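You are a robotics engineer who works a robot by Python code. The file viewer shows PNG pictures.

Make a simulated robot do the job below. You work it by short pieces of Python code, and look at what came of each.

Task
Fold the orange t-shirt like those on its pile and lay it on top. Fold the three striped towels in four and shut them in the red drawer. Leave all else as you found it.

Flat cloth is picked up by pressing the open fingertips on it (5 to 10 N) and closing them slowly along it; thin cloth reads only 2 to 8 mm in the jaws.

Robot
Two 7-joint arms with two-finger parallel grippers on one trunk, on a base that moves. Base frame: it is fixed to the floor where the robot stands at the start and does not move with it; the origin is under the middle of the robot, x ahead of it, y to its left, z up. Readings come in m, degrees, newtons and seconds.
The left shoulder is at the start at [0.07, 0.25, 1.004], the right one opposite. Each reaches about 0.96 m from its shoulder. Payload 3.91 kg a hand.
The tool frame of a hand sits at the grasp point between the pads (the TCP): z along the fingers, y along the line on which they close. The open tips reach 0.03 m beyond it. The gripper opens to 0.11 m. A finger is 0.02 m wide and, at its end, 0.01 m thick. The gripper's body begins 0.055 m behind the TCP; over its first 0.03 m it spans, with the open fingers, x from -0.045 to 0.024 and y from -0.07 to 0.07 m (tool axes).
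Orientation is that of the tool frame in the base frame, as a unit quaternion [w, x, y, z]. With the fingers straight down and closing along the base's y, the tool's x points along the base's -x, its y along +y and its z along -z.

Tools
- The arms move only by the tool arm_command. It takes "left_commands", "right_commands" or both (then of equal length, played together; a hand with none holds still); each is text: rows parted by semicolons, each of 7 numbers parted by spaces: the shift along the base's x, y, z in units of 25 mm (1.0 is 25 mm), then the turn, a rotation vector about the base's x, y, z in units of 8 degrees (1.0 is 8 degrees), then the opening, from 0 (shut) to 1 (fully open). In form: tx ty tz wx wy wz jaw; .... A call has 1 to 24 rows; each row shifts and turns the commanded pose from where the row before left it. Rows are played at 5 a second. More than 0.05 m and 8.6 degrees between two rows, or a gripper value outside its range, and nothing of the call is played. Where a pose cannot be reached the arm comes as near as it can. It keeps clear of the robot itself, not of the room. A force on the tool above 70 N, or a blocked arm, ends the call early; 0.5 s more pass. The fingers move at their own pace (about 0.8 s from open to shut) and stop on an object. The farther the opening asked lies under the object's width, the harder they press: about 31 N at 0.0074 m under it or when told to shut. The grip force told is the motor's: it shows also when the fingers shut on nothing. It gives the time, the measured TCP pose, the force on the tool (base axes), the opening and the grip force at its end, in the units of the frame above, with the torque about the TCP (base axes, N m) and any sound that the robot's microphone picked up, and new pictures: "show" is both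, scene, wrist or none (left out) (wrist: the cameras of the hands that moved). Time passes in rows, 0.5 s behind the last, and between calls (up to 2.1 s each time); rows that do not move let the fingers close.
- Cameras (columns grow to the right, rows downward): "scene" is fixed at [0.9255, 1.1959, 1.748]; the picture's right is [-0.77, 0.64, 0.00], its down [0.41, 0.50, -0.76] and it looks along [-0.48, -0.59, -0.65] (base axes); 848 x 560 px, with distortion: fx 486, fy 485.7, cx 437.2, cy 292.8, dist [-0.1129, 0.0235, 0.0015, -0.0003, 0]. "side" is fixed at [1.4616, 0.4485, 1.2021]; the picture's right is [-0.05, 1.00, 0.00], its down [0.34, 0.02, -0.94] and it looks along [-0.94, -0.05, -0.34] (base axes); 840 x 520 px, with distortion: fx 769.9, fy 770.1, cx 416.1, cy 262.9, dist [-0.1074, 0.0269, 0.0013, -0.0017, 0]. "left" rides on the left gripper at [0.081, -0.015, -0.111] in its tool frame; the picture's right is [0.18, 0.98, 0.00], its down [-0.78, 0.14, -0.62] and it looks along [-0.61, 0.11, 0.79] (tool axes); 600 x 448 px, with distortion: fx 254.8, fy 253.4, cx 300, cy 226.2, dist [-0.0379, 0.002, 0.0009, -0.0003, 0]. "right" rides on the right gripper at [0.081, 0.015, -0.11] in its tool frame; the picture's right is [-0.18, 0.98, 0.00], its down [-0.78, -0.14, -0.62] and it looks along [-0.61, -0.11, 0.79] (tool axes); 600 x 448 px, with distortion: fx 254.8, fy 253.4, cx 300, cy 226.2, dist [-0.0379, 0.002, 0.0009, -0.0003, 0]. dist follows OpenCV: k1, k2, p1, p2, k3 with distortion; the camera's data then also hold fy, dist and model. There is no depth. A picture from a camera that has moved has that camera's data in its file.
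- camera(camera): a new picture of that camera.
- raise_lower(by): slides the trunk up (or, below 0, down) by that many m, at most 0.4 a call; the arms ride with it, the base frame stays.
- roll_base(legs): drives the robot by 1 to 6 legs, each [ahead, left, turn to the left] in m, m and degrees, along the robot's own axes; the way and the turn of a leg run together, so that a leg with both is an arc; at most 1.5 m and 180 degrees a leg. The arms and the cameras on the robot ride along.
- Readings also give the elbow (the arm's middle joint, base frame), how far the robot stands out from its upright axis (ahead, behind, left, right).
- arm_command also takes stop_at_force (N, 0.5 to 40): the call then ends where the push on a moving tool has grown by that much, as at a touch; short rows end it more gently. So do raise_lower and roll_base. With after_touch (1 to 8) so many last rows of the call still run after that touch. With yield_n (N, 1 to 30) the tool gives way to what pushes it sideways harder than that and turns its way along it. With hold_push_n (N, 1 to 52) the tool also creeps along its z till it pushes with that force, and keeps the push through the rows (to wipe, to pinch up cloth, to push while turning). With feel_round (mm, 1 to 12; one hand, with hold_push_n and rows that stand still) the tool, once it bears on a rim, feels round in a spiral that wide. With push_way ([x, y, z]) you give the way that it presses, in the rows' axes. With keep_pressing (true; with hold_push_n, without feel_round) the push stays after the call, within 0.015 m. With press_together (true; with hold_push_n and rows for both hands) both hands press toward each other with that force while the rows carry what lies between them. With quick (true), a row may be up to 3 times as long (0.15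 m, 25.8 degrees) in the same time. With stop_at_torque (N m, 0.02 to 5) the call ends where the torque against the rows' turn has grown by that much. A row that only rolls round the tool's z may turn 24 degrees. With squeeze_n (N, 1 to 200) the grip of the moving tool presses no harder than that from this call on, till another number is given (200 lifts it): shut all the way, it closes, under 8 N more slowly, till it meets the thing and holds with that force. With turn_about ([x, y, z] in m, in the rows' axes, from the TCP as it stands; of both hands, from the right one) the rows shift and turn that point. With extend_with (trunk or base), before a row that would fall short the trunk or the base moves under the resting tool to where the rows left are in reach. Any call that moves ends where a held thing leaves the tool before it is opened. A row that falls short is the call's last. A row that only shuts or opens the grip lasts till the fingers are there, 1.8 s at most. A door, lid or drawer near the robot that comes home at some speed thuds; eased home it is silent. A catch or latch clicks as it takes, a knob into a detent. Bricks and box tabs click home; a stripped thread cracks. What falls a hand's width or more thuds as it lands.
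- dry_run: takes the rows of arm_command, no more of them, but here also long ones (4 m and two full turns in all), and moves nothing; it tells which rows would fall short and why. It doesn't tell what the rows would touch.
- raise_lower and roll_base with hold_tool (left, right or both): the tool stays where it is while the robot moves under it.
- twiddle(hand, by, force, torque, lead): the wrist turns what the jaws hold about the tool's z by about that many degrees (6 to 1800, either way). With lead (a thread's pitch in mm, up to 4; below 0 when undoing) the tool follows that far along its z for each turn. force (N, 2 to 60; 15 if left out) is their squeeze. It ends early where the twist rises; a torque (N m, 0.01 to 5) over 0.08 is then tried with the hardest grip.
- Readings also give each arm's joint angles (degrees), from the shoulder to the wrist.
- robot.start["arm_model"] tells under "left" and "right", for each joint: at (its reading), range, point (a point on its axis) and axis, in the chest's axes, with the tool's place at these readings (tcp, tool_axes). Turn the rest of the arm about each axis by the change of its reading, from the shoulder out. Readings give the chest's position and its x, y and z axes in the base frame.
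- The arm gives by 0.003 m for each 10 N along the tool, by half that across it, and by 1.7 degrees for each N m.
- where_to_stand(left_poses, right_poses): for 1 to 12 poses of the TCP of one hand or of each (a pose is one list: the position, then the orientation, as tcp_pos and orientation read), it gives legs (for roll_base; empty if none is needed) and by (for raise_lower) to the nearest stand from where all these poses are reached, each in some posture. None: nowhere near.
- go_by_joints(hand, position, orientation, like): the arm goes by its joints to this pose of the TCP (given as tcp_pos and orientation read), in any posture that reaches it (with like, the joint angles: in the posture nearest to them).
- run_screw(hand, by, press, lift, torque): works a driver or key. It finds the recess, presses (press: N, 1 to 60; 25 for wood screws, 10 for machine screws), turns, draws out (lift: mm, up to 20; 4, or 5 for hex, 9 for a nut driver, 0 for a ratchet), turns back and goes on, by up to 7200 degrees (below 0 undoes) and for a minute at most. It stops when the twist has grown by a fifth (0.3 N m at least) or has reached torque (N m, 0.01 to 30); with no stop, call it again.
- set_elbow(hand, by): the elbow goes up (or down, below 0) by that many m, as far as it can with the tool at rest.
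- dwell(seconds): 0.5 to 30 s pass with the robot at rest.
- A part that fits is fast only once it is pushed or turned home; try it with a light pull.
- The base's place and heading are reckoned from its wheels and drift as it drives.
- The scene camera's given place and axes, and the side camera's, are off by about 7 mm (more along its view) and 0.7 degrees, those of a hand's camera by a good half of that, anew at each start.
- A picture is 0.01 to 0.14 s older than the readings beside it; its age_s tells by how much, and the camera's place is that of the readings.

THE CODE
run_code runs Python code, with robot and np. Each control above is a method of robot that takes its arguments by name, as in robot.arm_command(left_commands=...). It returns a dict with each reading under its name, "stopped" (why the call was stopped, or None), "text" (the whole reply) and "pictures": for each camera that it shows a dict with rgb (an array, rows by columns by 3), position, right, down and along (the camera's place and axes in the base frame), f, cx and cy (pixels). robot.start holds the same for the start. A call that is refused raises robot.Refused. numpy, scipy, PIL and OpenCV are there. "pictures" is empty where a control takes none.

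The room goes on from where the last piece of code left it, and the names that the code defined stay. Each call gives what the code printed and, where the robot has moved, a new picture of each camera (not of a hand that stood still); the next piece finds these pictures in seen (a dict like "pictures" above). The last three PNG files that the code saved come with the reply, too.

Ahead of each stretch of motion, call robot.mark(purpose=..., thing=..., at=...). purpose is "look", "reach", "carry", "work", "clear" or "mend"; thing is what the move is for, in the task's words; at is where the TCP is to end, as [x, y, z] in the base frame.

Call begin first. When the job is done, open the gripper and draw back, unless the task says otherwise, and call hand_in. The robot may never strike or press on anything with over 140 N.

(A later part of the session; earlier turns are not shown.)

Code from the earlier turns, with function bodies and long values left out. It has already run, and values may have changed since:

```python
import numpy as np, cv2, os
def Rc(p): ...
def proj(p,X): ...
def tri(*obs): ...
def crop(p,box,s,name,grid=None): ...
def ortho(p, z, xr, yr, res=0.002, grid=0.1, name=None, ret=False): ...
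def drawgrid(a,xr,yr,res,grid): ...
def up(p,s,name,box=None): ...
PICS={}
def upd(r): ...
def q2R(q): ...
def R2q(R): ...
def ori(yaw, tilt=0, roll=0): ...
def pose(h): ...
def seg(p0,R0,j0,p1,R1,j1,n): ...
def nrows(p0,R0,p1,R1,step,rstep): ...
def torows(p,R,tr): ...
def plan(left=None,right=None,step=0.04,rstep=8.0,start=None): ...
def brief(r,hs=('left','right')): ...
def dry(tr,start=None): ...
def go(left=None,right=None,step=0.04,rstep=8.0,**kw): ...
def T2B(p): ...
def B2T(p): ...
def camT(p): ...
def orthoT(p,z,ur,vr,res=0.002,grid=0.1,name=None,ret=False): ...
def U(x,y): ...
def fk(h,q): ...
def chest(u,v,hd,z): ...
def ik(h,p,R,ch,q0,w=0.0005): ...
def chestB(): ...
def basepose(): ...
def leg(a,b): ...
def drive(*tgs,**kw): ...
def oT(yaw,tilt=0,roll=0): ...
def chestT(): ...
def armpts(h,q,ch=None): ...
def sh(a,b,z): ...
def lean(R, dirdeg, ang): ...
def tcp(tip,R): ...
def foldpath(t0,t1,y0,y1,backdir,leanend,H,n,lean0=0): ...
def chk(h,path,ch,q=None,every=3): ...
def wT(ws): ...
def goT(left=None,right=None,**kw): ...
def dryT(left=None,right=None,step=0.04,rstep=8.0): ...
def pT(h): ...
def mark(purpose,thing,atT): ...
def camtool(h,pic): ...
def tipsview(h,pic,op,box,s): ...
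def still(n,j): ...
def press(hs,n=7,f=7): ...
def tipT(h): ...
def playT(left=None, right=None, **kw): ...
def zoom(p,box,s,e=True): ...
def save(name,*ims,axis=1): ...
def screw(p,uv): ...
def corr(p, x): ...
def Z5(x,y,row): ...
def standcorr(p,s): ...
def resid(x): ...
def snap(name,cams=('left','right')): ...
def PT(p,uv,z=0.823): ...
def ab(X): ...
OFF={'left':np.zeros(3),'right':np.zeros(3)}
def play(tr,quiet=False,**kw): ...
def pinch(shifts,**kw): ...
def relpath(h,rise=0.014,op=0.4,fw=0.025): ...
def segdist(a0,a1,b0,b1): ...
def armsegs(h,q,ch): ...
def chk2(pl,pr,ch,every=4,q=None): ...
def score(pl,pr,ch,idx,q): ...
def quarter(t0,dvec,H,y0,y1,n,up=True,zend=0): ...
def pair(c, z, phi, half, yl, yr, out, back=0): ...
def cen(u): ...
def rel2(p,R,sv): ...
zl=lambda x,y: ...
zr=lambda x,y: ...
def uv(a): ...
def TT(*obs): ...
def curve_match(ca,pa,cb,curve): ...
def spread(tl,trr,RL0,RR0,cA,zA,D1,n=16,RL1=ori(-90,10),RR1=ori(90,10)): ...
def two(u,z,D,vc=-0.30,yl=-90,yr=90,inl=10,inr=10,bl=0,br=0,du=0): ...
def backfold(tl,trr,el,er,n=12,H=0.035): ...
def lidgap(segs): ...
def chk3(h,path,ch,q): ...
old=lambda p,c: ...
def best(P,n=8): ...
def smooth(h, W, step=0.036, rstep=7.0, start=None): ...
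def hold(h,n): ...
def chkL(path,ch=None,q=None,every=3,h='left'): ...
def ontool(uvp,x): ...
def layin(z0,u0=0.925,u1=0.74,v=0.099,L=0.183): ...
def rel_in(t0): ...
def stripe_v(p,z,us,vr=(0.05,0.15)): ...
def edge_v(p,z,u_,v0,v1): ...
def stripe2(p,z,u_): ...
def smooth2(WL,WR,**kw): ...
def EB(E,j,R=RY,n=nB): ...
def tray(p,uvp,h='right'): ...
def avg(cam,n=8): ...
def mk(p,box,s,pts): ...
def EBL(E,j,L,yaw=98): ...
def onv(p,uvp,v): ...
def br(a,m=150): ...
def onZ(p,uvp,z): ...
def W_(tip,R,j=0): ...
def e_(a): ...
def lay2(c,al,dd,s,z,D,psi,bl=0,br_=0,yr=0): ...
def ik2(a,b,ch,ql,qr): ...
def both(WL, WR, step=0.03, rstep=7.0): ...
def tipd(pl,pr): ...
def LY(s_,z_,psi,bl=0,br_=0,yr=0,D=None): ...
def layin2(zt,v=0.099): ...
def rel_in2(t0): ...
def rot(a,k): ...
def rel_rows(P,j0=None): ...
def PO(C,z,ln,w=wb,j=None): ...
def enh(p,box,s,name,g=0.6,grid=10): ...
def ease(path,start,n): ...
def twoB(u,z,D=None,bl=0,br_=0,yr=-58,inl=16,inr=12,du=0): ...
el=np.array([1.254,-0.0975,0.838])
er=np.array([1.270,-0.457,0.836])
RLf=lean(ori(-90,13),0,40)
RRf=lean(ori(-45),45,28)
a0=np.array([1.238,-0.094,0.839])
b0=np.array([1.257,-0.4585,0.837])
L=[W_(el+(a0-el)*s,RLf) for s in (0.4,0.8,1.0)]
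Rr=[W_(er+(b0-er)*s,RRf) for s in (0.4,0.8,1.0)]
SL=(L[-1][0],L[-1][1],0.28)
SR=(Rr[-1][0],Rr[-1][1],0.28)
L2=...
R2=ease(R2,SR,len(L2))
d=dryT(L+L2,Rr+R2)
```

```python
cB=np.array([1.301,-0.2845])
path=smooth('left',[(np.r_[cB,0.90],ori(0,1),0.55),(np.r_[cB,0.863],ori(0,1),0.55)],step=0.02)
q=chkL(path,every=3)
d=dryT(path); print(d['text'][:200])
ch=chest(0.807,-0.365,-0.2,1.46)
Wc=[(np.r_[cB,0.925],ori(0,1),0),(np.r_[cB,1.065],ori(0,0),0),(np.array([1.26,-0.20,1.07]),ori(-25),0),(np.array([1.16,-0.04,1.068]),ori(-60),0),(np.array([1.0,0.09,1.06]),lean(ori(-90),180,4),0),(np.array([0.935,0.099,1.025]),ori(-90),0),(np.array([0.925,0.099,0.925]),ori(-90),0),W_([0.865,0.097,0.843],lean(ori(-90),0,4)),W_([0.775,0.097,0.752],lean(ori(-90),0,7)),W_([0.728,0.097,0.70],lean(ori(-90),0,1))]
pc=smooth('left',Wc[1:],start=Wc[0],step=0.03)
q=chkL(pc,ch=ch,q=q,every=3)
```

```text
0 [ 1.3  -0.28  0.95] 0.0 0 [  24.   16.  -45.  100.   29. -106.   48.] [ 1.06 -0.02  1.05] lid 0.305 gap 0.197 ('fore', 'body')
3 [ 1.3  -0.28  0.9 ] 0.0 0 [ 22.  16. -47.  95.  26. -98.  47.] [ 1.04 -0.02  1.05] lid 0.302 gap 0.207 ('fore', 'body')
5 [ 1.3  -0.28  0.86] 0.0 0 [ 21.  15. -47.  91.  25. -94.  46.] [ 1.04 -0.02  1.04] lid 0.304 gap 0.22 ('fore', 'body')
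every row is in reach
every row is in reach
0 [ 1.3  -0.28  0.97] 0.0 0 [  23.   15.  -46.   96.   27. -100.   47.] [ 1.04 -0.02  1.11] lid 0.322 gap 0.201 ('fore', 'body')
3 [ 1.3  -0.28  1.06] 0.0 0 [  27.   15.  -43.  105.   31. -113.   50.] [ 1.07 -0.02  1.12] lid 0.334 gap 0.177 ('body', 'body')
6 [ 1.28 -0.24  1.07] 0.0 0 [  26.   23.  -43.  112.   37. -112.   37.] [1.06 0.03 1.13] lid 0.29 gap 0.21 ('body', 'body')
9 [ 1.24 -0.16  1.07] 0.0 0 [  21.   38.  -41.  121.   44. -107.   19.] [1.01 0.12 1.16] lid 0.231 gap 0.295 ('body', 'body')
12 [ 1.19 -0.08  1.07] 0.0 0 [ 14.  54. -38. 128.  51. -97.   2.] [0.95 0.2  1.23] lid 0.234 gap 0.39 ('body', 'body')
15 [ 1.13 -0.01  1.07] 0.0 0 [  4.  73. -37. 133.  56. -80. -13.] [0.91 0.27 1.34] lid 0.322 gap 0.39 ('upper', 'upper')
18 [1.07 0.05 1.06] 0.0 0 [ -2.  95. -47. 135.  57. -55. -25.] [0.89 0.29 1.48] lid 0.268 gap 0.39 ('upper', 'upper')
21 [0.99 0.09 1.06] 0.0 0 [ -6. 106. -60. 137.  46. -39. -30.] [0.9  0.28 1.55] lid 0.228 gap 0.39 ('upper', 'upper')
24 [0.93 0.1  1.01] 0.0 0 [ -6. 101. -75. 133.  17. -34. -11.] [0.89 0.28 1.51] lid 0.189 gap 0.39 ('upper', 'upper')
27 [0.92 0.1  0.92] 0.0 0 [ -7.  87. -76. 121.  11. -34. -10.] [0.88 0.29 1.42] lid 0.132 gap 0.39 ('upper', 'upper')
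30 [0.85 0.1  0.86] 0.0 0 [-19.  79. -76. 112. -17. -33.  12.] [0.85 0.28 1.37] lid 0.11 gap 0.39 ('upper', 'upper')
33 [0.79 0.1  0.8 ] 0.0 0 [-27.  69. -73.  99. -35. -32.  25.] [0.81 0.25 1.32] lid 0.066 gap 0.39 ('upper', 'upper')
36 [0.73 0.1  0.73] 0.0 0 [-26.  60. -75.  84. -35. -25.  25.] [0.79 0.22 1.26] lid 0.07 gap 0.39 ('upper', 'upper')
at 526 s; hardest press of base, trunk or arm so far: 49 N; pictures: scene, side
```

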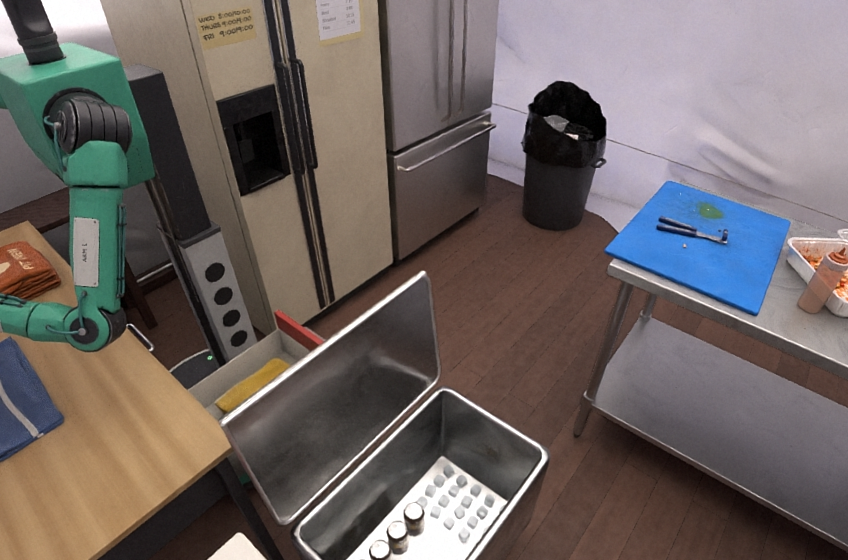

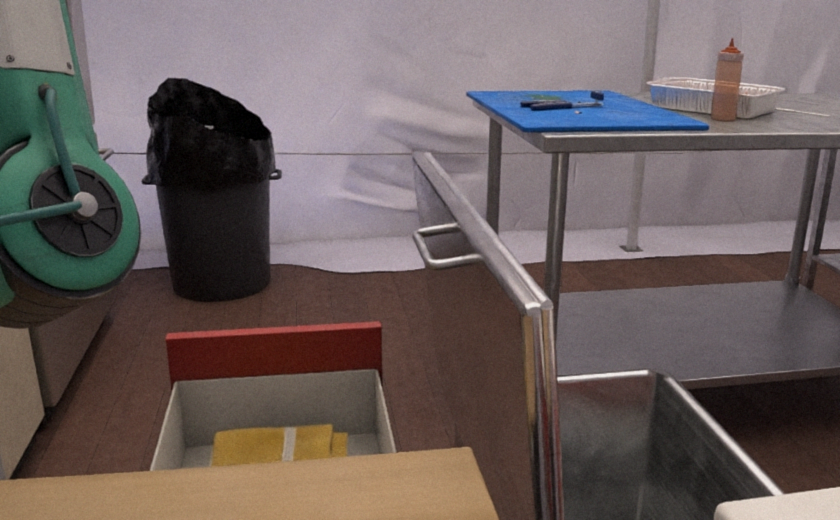

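```python
mark('reach','blue striped towel',path[-1][0])
r=playT(path)
r=pinch({'left':np.array([0,0.])},n=9,pre=5,f=7)
snap('b25',('left','right'))
orthoT(PICS['b25_right'],0.828,(1.18,1.45),(-0.55,-0.02),res=0.0006,grid=0.05,name='b.png')
```

```text
t 527.5 chest z 1.4014 []
  left T=[ 1.3006 -0.2841  0.8631] err=[-0.0004  0.0003  0.0001] 0.4deg F=[0.7, -0.5, -0.8] open=0.0609 elbowT=[ 1.03 -0.02  1.04] q=[ 21.  15. -47.  92.  25. -94.  46.]
t=532.5 stopped=None
  left: p=[1.3318, -0.0293, 0.8557] F=[1.1, -1.2, 7.5] open=0.01 grip=26.8 elbow=[1.0149, 0.177, 1.041] q=[20.3, 15.3, -47.3, 90.8, 24.6, -92.4, 45.8]
  T left [ 1.3012 -0.2852  0.8557]
at 533 s; hardest press of base, trunk or arm so far: 49 N; pictures: scene, left, side, b.png
```

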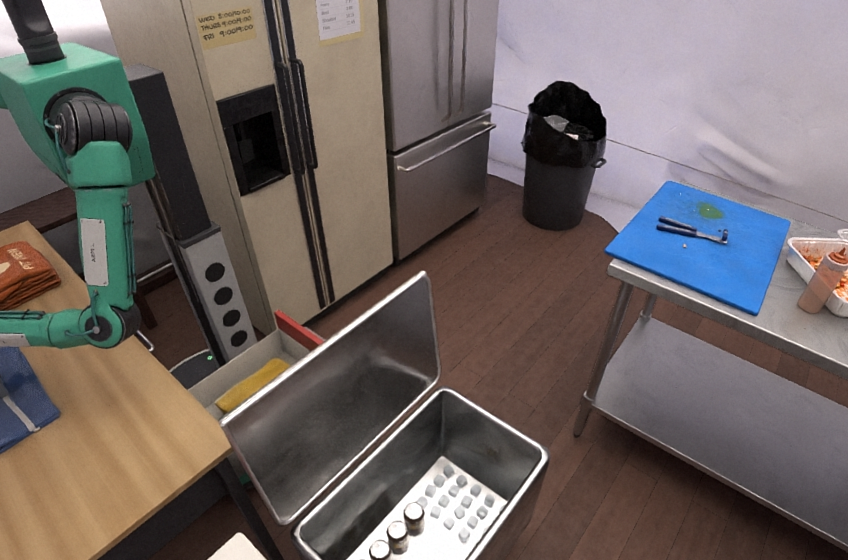

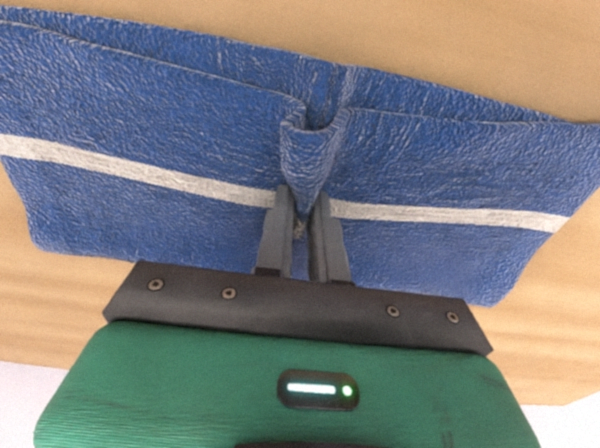

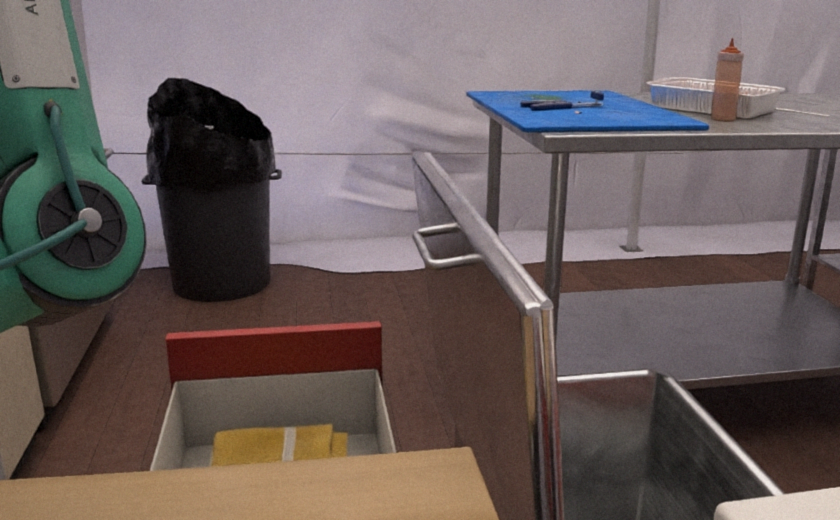

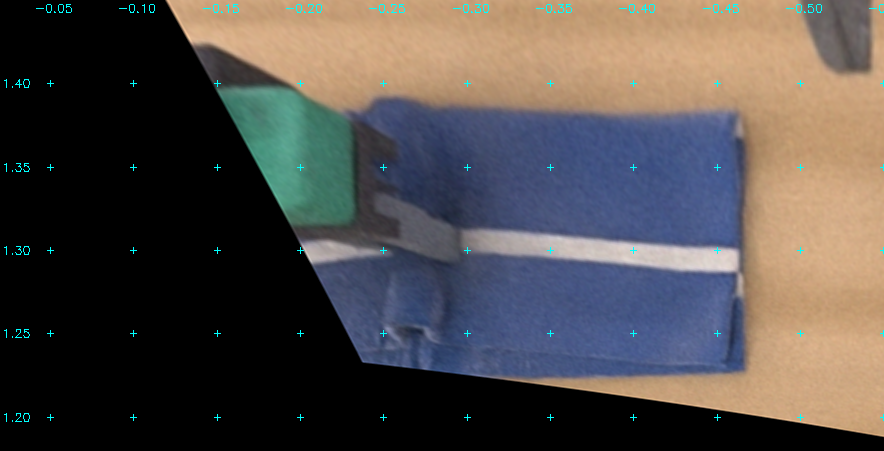

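```python
mark('work','blue striped towel',np.r_[cB,1.065])
r=upd(robot.raise_lower(by=0.06)); OFF['left']=np.zeros(3); brief(r,('left',))
snap('b26',('left',))
crop(PICS['b26_left'],(100,0,520,290),2.4,'a.png',grid=20)
if r['left_opening']>0.008:
    path=smooth('left',[(np.r_[cB,0.99],ori(0,3),0),(np.array([1.30,-0.275,1.05]),ori(-4,4),0),(np.array([1.29,-0.255,1.07]),ori(-12,3),0)],step=0.022)
    d=dryT(path); print(d['text'][:200])
    if 'short' not in d['text']:
        r=playT(path)
        snap('b27',('left','right','scene'))
        crop(PICS['b27_left'],(150,0,450,290),3,'b.png',grid=20)
        crop(PICS['b27_right'],(400,0,600,260),3.5,'c.png',grid=20)
```

```text
t=533.8 stopped=None
  left: p=[1.3309, -0.0286, 0.9123] F=[0.7, -0.3, -1.0] open=0.01 grip=27.2 elbow=[1.014, 0.176, 1.1009] q=[20.2, 15.2, -47.4, 90.4, 24.3, -92.3, 45.7]
every row is in reach
every row is in reach
t 536.0 chest z 1.4613 []
  left T=[ 1.2899 -0.2548  1.0707] err=[-0.0002  0.0002  0.0007] 0.7deg F=[0.7, -0.5, -1.2] open=0.01 elbowT=[1.08 0.04 1.14] q=[  29.   24.  -48.  112.   38. -109.   45.]
at 537 s; hardest press of base, trunk or arm so far: 49 N; pictures: scene, right, left, side, a.png, b.png, c.png
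```

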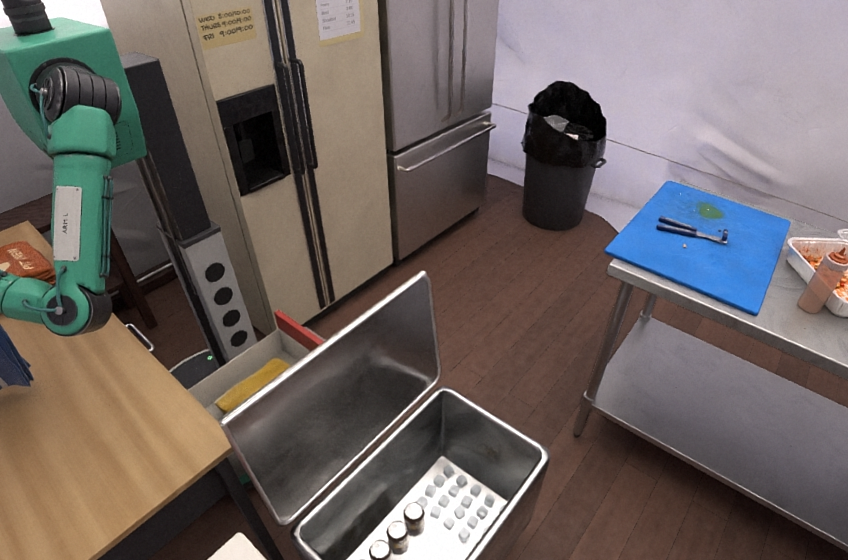

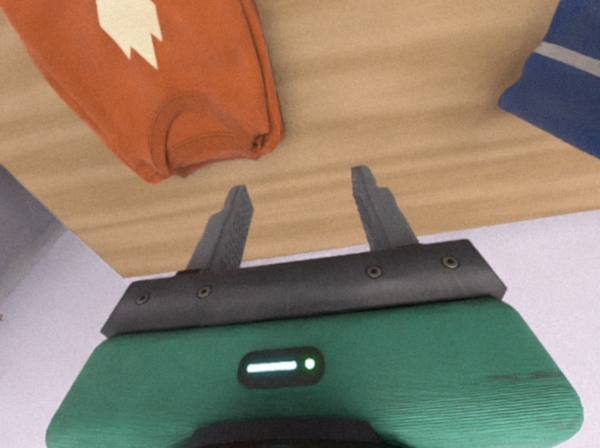

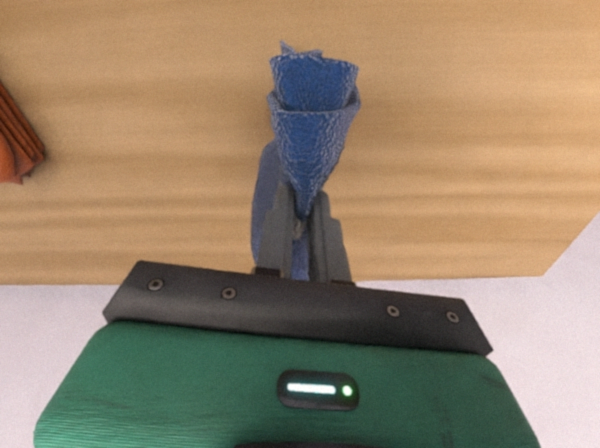

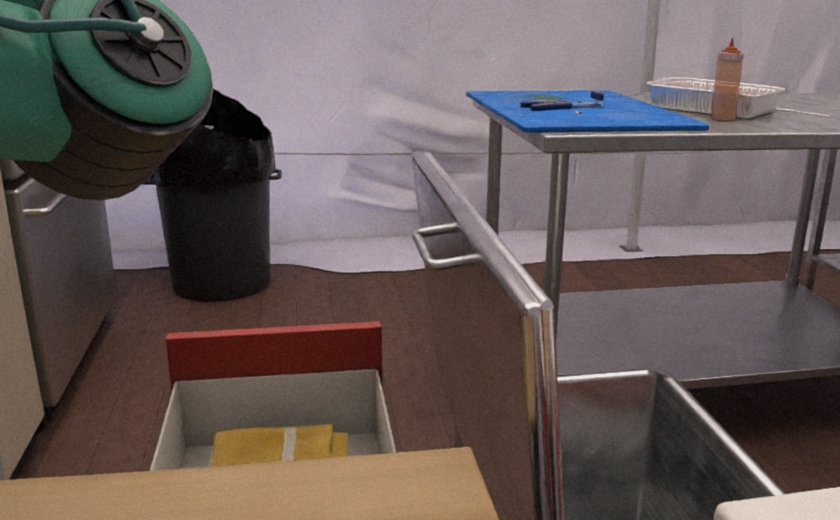

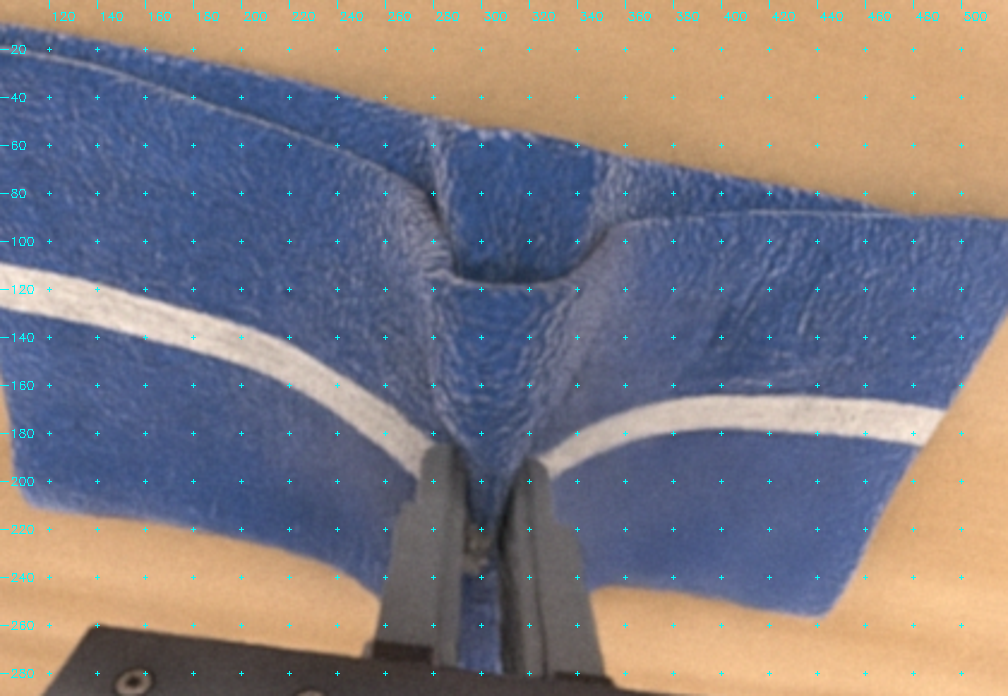

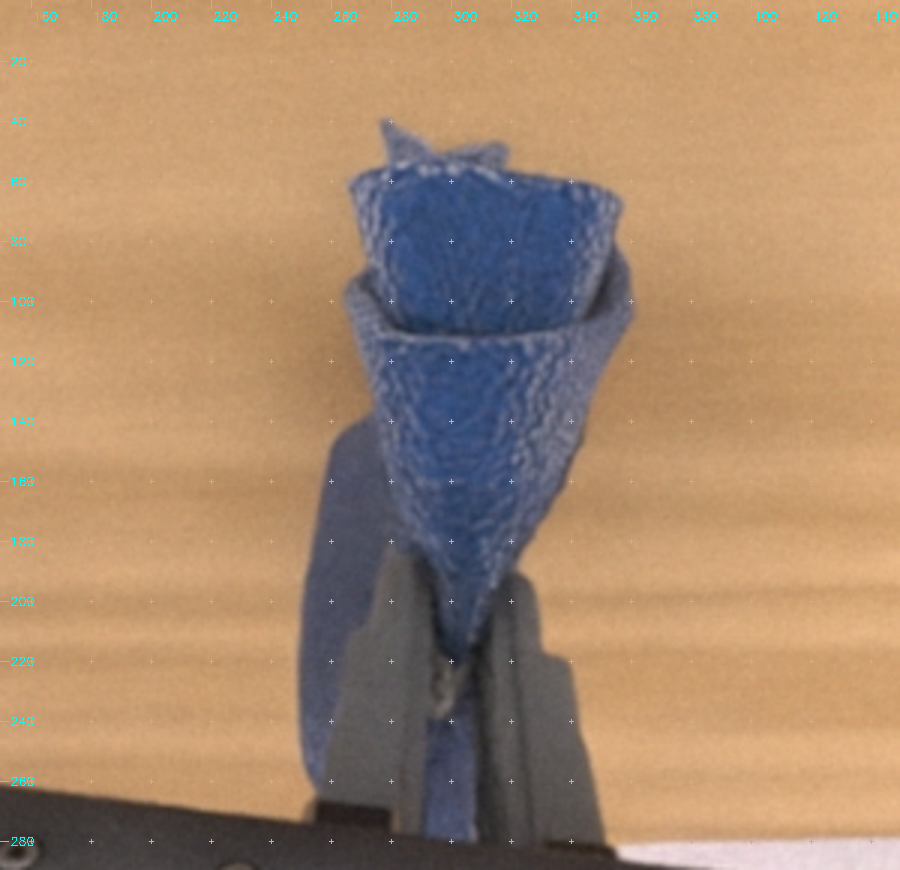

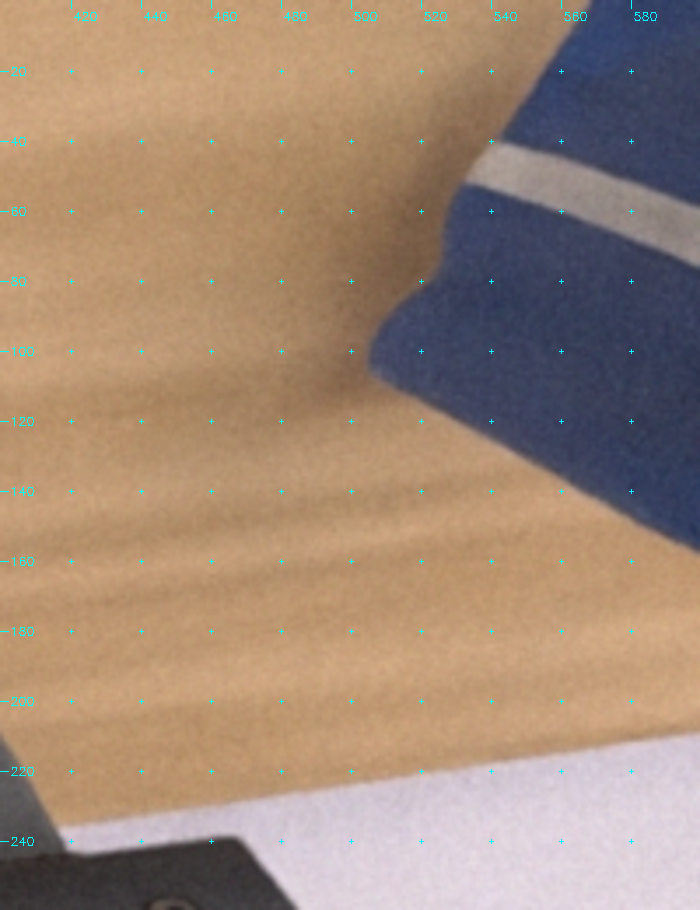

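```python
Wc=[(np.array([1.245,-0.17,1.07]),ori(-32,1),0),(np.array([1.16,-0.04,1.068]),ori(-60),0),(np.array([1.0,0.085,1.062]),lean(ori(-88),180,4),0),(np.array([0.937,0.097,1.025]),ori(-90),0),(np.array([0.926,0.097,0.975]),ori(-90),0),(np.array([0.925,0.097,0.945]),ori(-90),0)]
path=smooth('left',Wc,step=0.03,rstep=6)
print(len(path)); chkL(path,every=4)
d=dryT(path[:24]); print(d['text'][:200])
if 'short' not in d['text']:
    mark('carry','blue striped towel',Wc[-1][0])
    r=playT(path)
```

```text
21
0 [ 1.28 -0.23  1.07] 0.0 0 [  28.   28.  -48.  114.   40. -108.   39.] [1.07 0.06 1.15] lid 0.276 gap 0.22 ('body', 'body')
4 [ 1.22 -0.13  1.07] 0.0 0 [  23.   47.  -46.  125.   49. -100.   17.] [1.01 0.17 1.21] lid 0.233 gap 0.328 ('body', 'body')
8 [ 1.16 -0.04  1.07] 0.0 0 [ 14.  70. -46. 132.  55. -82.  -5.] [0.94 0.26 1.32] lid 0.306 gap 0.39 ('upper', 'upper')
12 [1.07 0.05 1.07] 0.0 0 [  7.  94. -55. 136.  56. -56. -23.] [0.9  0.29 1.48] lid 0.273 gap 0.39 ('upper', 'upper')
16 [0.96 0.09 1.05] 0.0 0 [  1. 105. -74. 138.  34. -36. -23.] [0.89 0.28 1.55] lid 0.224 gap 0.39 ('upper', 'upper')
20 [0.92 0.1  0.94] 0.0 0 [ -3.  91. -80. 125.  12. -34. -10.] [0.89 0.29 1.45] lid 0.149 gap 0.39 ('upper', 'upper')
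every row is in reach
every row is in reach
t 543.8 chest z 1.4616 []
  left T=[0.9251 0.0965 0.945 ] err=[ 0.0002 -0.0005  0.    ] 0.7deg F=[0.8, -0.4, -1.3] open=0.01 elbowT=[0.89 0.29 1.45] q=[  1.  91. -84. 125.  13. -35. -11.]
at 544 s; hardest press of base, trunk or arm so far: 49 N; pictures: scene, left, side
```

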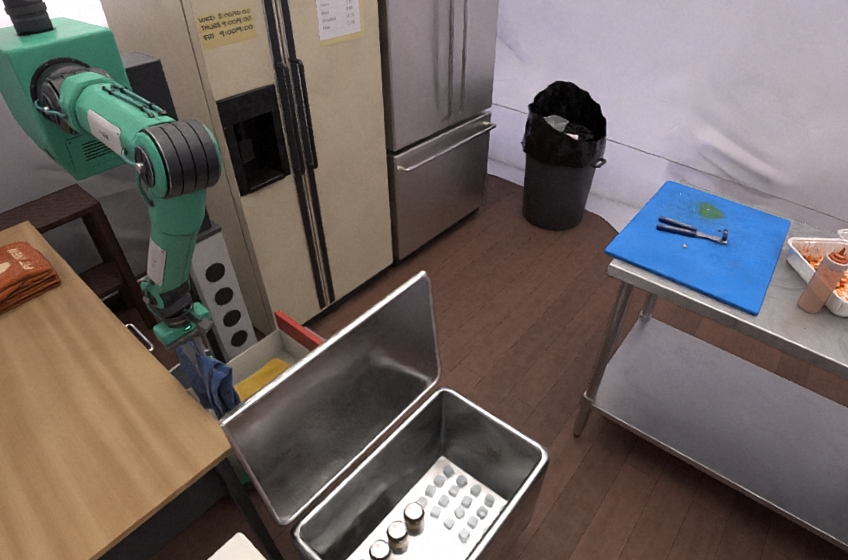

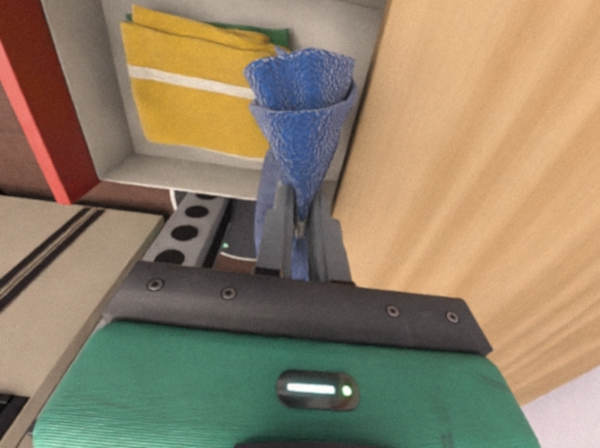

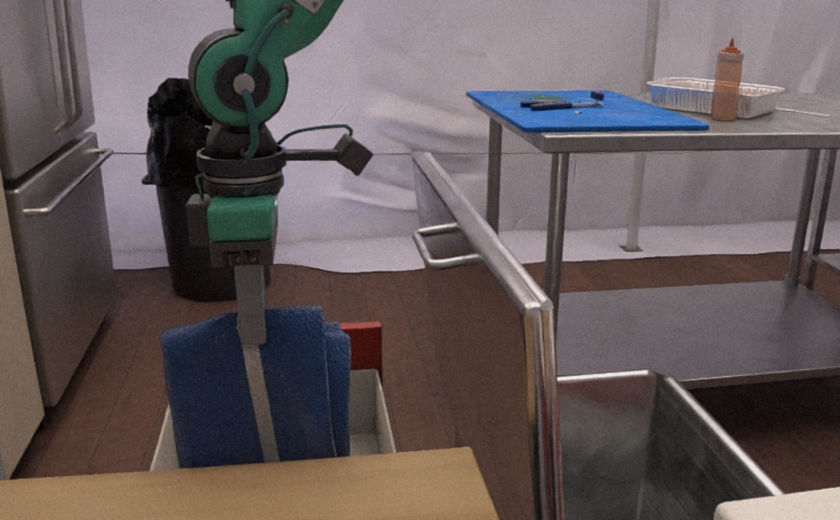

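```python
snap('b28',('left','side','scene'))
crop(PICS['b28_left'],(60,0,460,290),2.6,'a.png',grid=20)
orthoT(PICS['b28_left'],0.67,(0.62,1.02),(-0.06,0.26),res=0.0005,grid=0.05,name='b.png')
crop(PICS['b28_scene'],(160,260,340,440),5,'c.png',grid=20)
```

```text
at 547 s; hardest press of base, trunk or arm so far: 49 N; pictures: a.png, b.png, c.png
```

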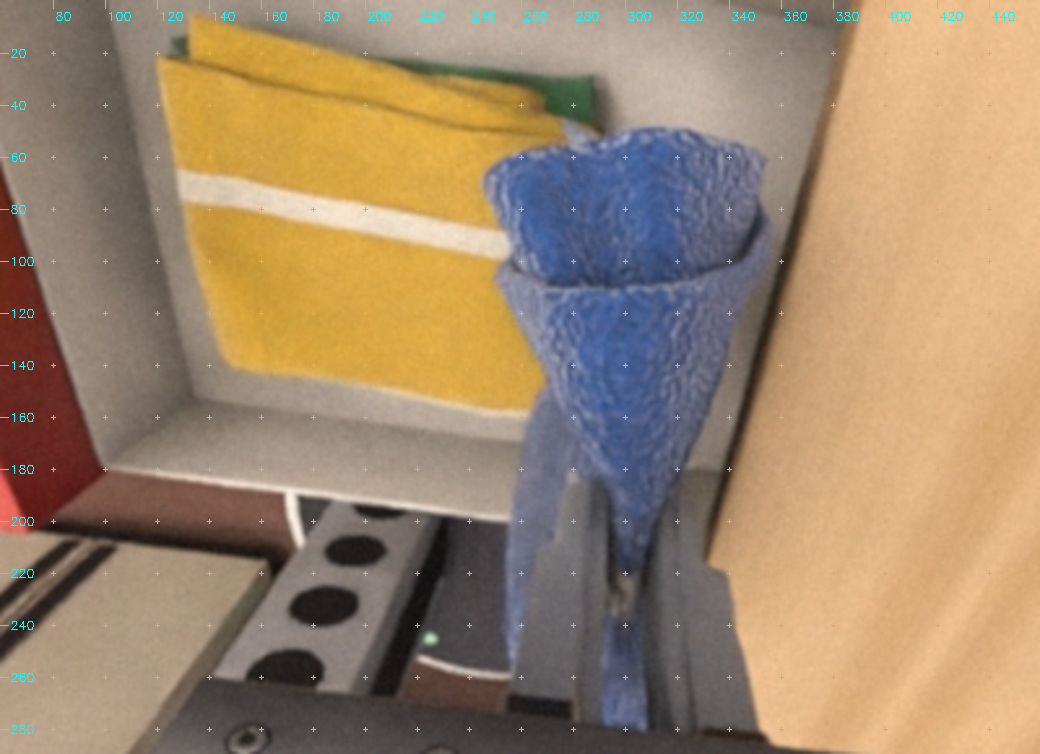

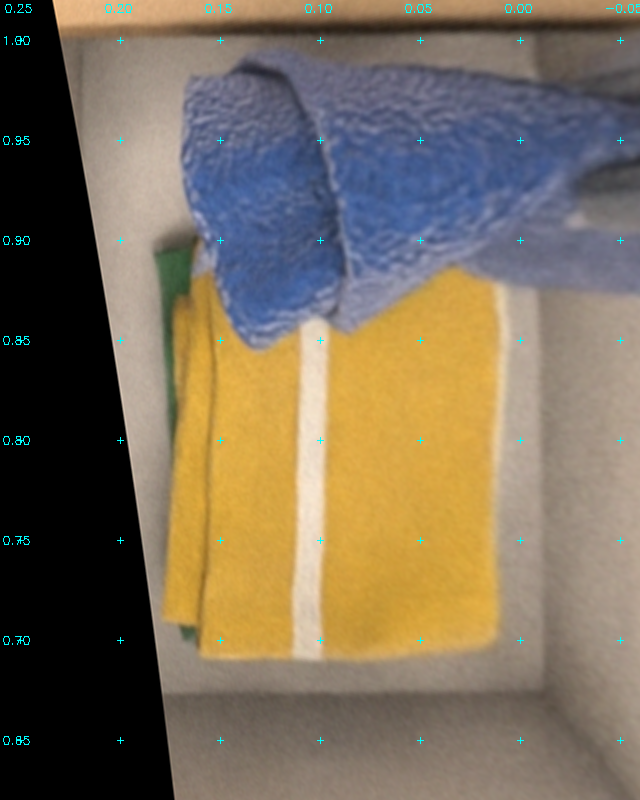

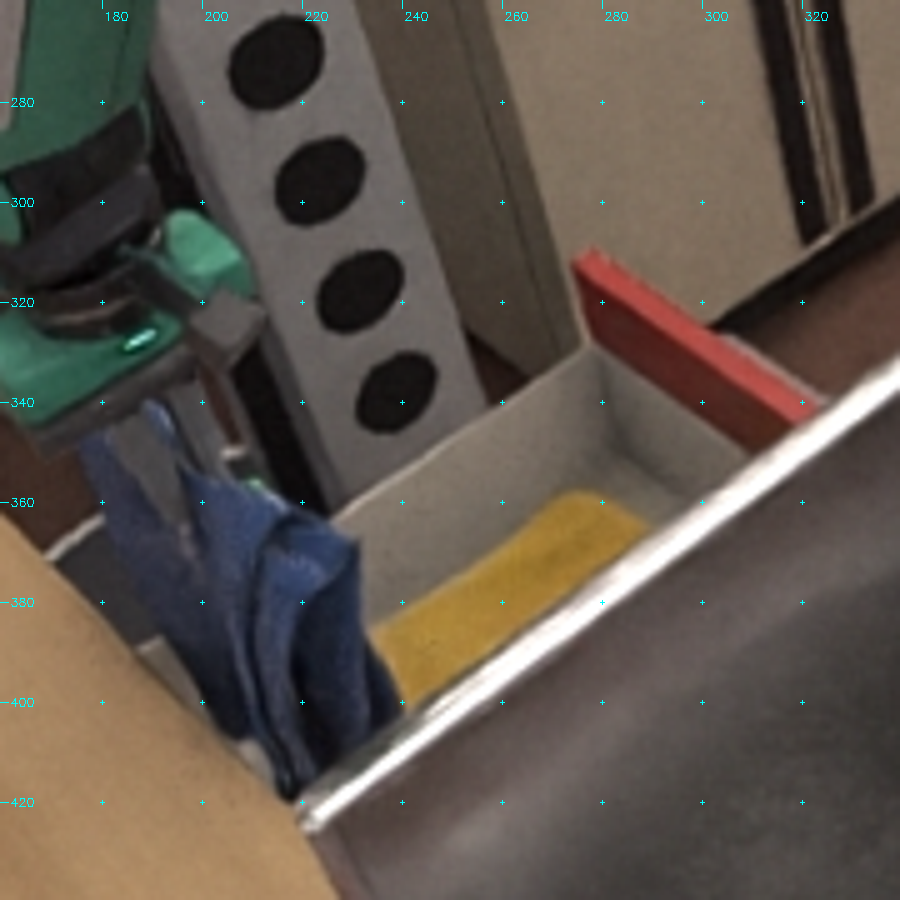

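```python
def LI(u_,z_,ln,j=0,v=0.095): return W_([u_,v,z_],lean(ori(-90),0,ln),j)
W=[LI(0.926,0.872,0),LI(0.922,0.849,0),LI(0.90,0.836,2),LI(0.865,0.817,4),LI(0.82,0.786,7),LI(0.772,0.742,7),LI(0.745,0.718,4)]
path=smooth('left',W,step=0.02,rstep=5)
print(len(path)); chkL(path+[LI(0.722,0.70,1)],every=4)
d=dryT(path); print(d['text'][:200])
if 'short' not in d['text']:
    mark('carry','blue striped towel',LI(0.722,0.70,1)[0])
    r=playT(path)
    snap('b29',('left','side','scene'))
    crop(PICS['b29_left'],(150,0,600,290),2.4,'a.png',grid=20)
    orthoT(PICS['b29_left'],0.675,(0.62,1.02),(-0.06,0.26),res=0.0005,grid=0.05,name='b.png')
    crop(PICS['b29_scene'],(160,260,340,440),5,'c.png',grid=20)
```

```text
15
0 [0.93 0.1  0.93] 0.0 0 [  1.  88. -84. 122.  13. -35. -11.] [0.89 0.29 1.43] lid 0.139 gap 0.39 ('upper', 'upper')
4 [0.9  0.1  0.86] 0.0 0 [ -5.  80. -84. 113.  -2. -33.   1.] [0.88 0.28 1.38] lid 0.12 gap 0.39 ('upper', 'upper')
8 [0.83 0.1  0.83] 0.0 0 [-17.  74. -81. 105. -27. -33.  21.] [0.85 0.27 1.34] lid 0.085 gap 0.39 ('upper', 'upper')
12 [0.77 0.1  0.77] 0.0 0 [-23.  66. -80.  94. -41. -32.  32.] [0.82 0.25 1.29] lid 0.071 gap 0.39 ('upper', 'upper')
15 [0.72 0.1  0.73] 0.0 0 [-22.  60. -82.  83. -38. -27.  31.] [0.8  0.22 1.26] lid 0.071 gap 0.39 ('upper', 'upper')
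every row is in reach
every row is in reach
t 551.2 chest z 1.4614 []
  left T=[0.7422 0.094  0.7488] err=[-0.0005 -0.0011  0.0009] 0.4deg F=[1.1, 0.1, -1.2] open=0.01 elbowT=[0.81 0.23 1.27] q=[-21.  62. -84.  88. -42. -31.  35.]
at 551 s; hardest press of base, trunk or arm so far: 49 N; pictures: scene, left, side, a.png, b.png, c.png
```

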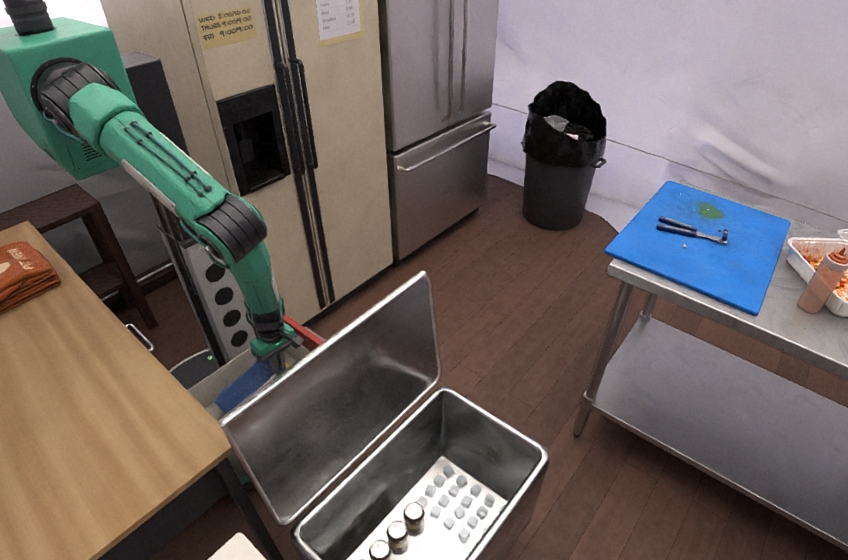

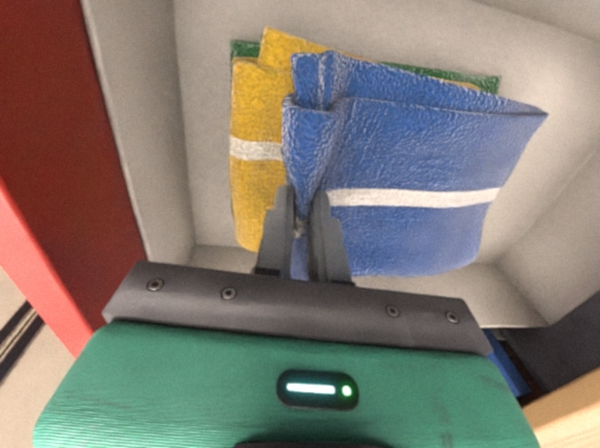

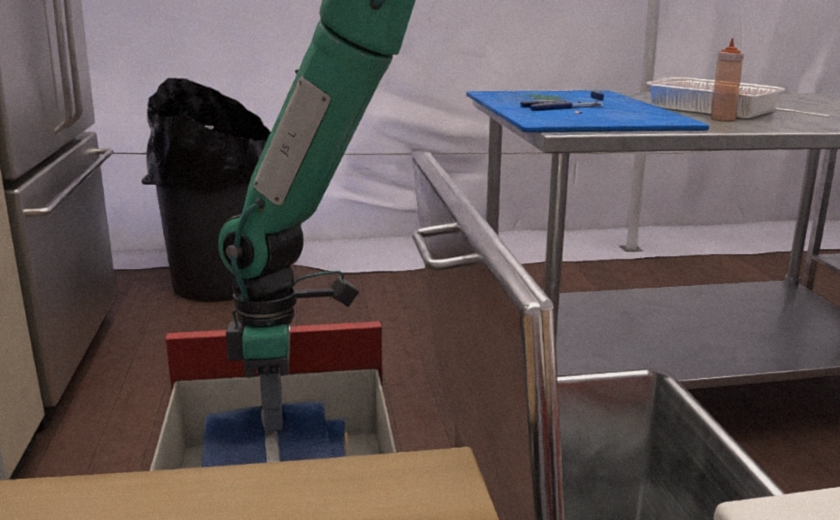

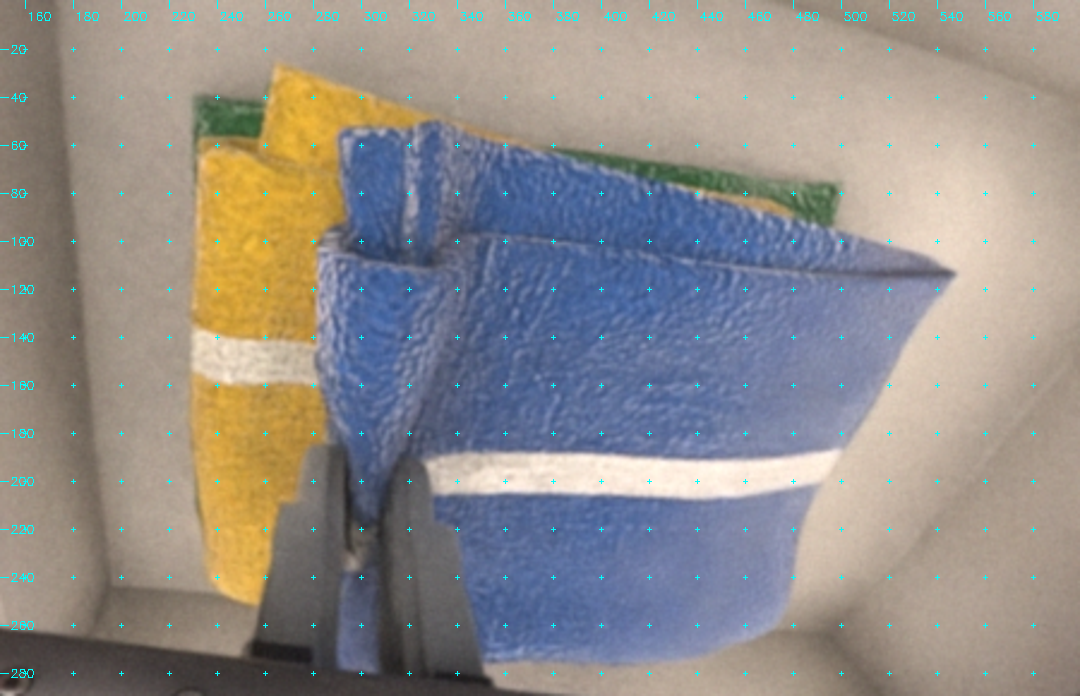

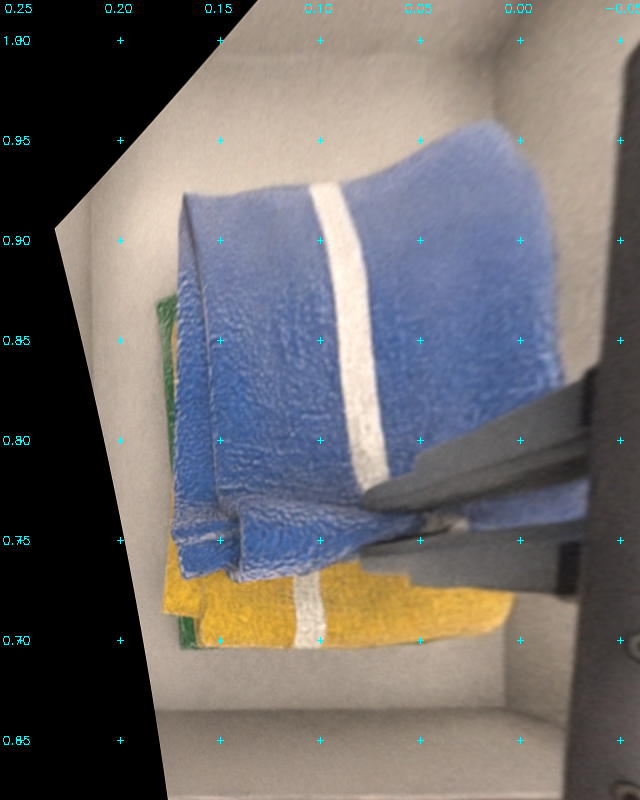

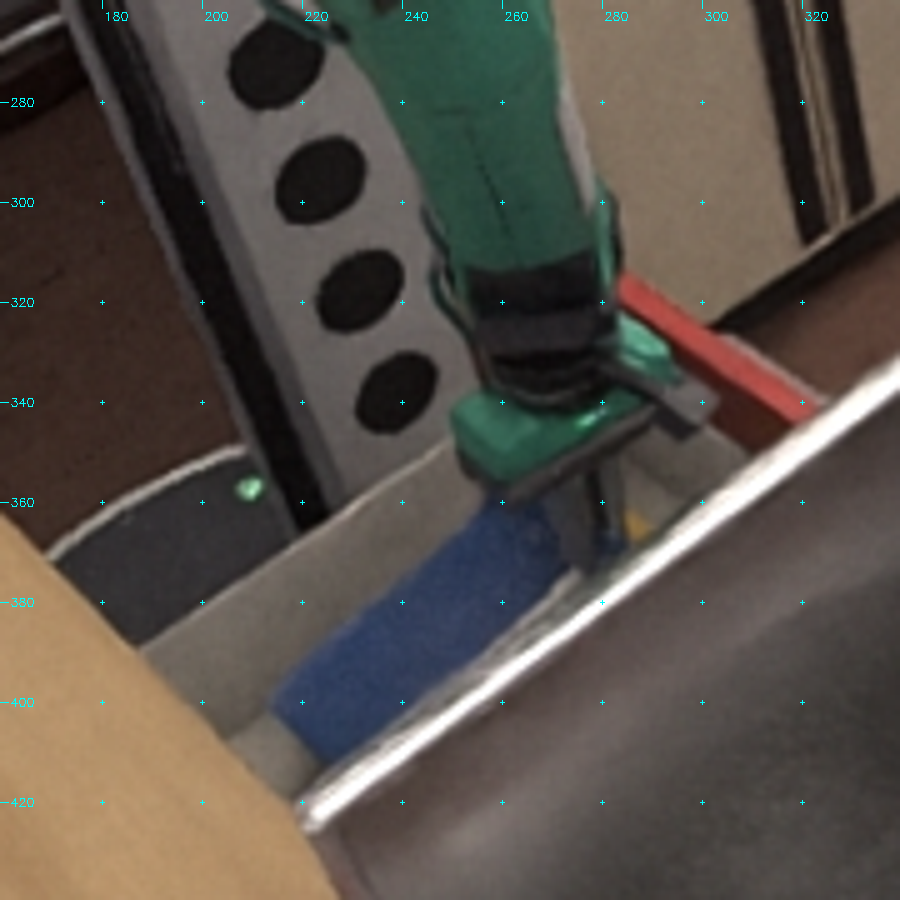

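```python
t0=np.array([0.723,0.095,0.700])
path=[LI(0.735,0.710,3),LI(0.727,0.703,2),LI(0.723,0.700,1)]+rel_in2(t0)
S=path[-1]
up=smooth('left',[(np.array([0.725,0.095,0.83]),lean(ori(-90),0,-4),0.33),(np.array([0.76,0.095,0.88]),ori(-90),0.33)],start=S,step=0.028)
chkL(path+up,every=4)
d=dryT(path+up); print(d['text'][:200])
if 'short' not in d['text']:
    mark('clear','blue striped towel',up[-1][0])
    r=playT(path+up,stop_at_force=None) if False else playT(path+up)
    snap('b30',('left','side','scene'))
    crop(PICS['b30_left'],(150,0,520,260),2.8,'a.png',grid=20)
    orthoT(PICS['b30_left'],0.68,(0.62,1.02),(-0.06,0.26),res=0.0005,grid=0.05,name='b.png')
    crop(PICS['b30_side'],(130,300,430,490),3.5,'c.png',grid=20)
```

```text
0 [0.73 0.1  0.74] 0.0 0 [-20.  61. -85.  86. -40. -30.  34.] [0.81 0.23 1.26] lid 0.072 gap 0.39 ('upper', 'upper')
4 [0.72 0.1  0.73] 0.0 0 [-15.  60. -91.  83. -28. -26.  26.] [0.83 0.22 1.25] lid 0.072 gap 0.39 ('upper', 'upper')
8 [0.69 0.1  0.75] 0.0 0 [  -3.   62. -107.   88.   -3.  -25.   11.] [0.87 0.23 1.26] lid 0.072 gap 0.39 ('upper', 'upper')
12 [0.73 0.1  0.84] 0.0 0 [  -9.   74. -101.  106.  -29.  -35.   28.] [0.86 0.27 1.34] lid 0.086 gap 0.39 ('upper', 'upper')
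14 [0.76 0.1  0.88] 0.0 0 [  -8.   80. -101.  113.  -31.  -37.   28.] [0.87 0.28 1.37] lid 0.106 gap 0.39 ('upper', 'upper')
every row is in reach
every row is in reach
t 554.9 chest z 1.4613 []
  left T=[0.7607 0.0959 0.8796] err=[ 0.0005  0.0011 -0.0004] 0.3deg F=[0.5, -0.5, -0.8] open=0.0371 elbowT=[0.86 0.28 1.38] q=[-16.  80. -92. 113. -31. -36.  26.]
at 555 s; hardest press of base, trunk or arm so far: 49 N; pictures: scene, left, side, a.png, b.png, c.png
```

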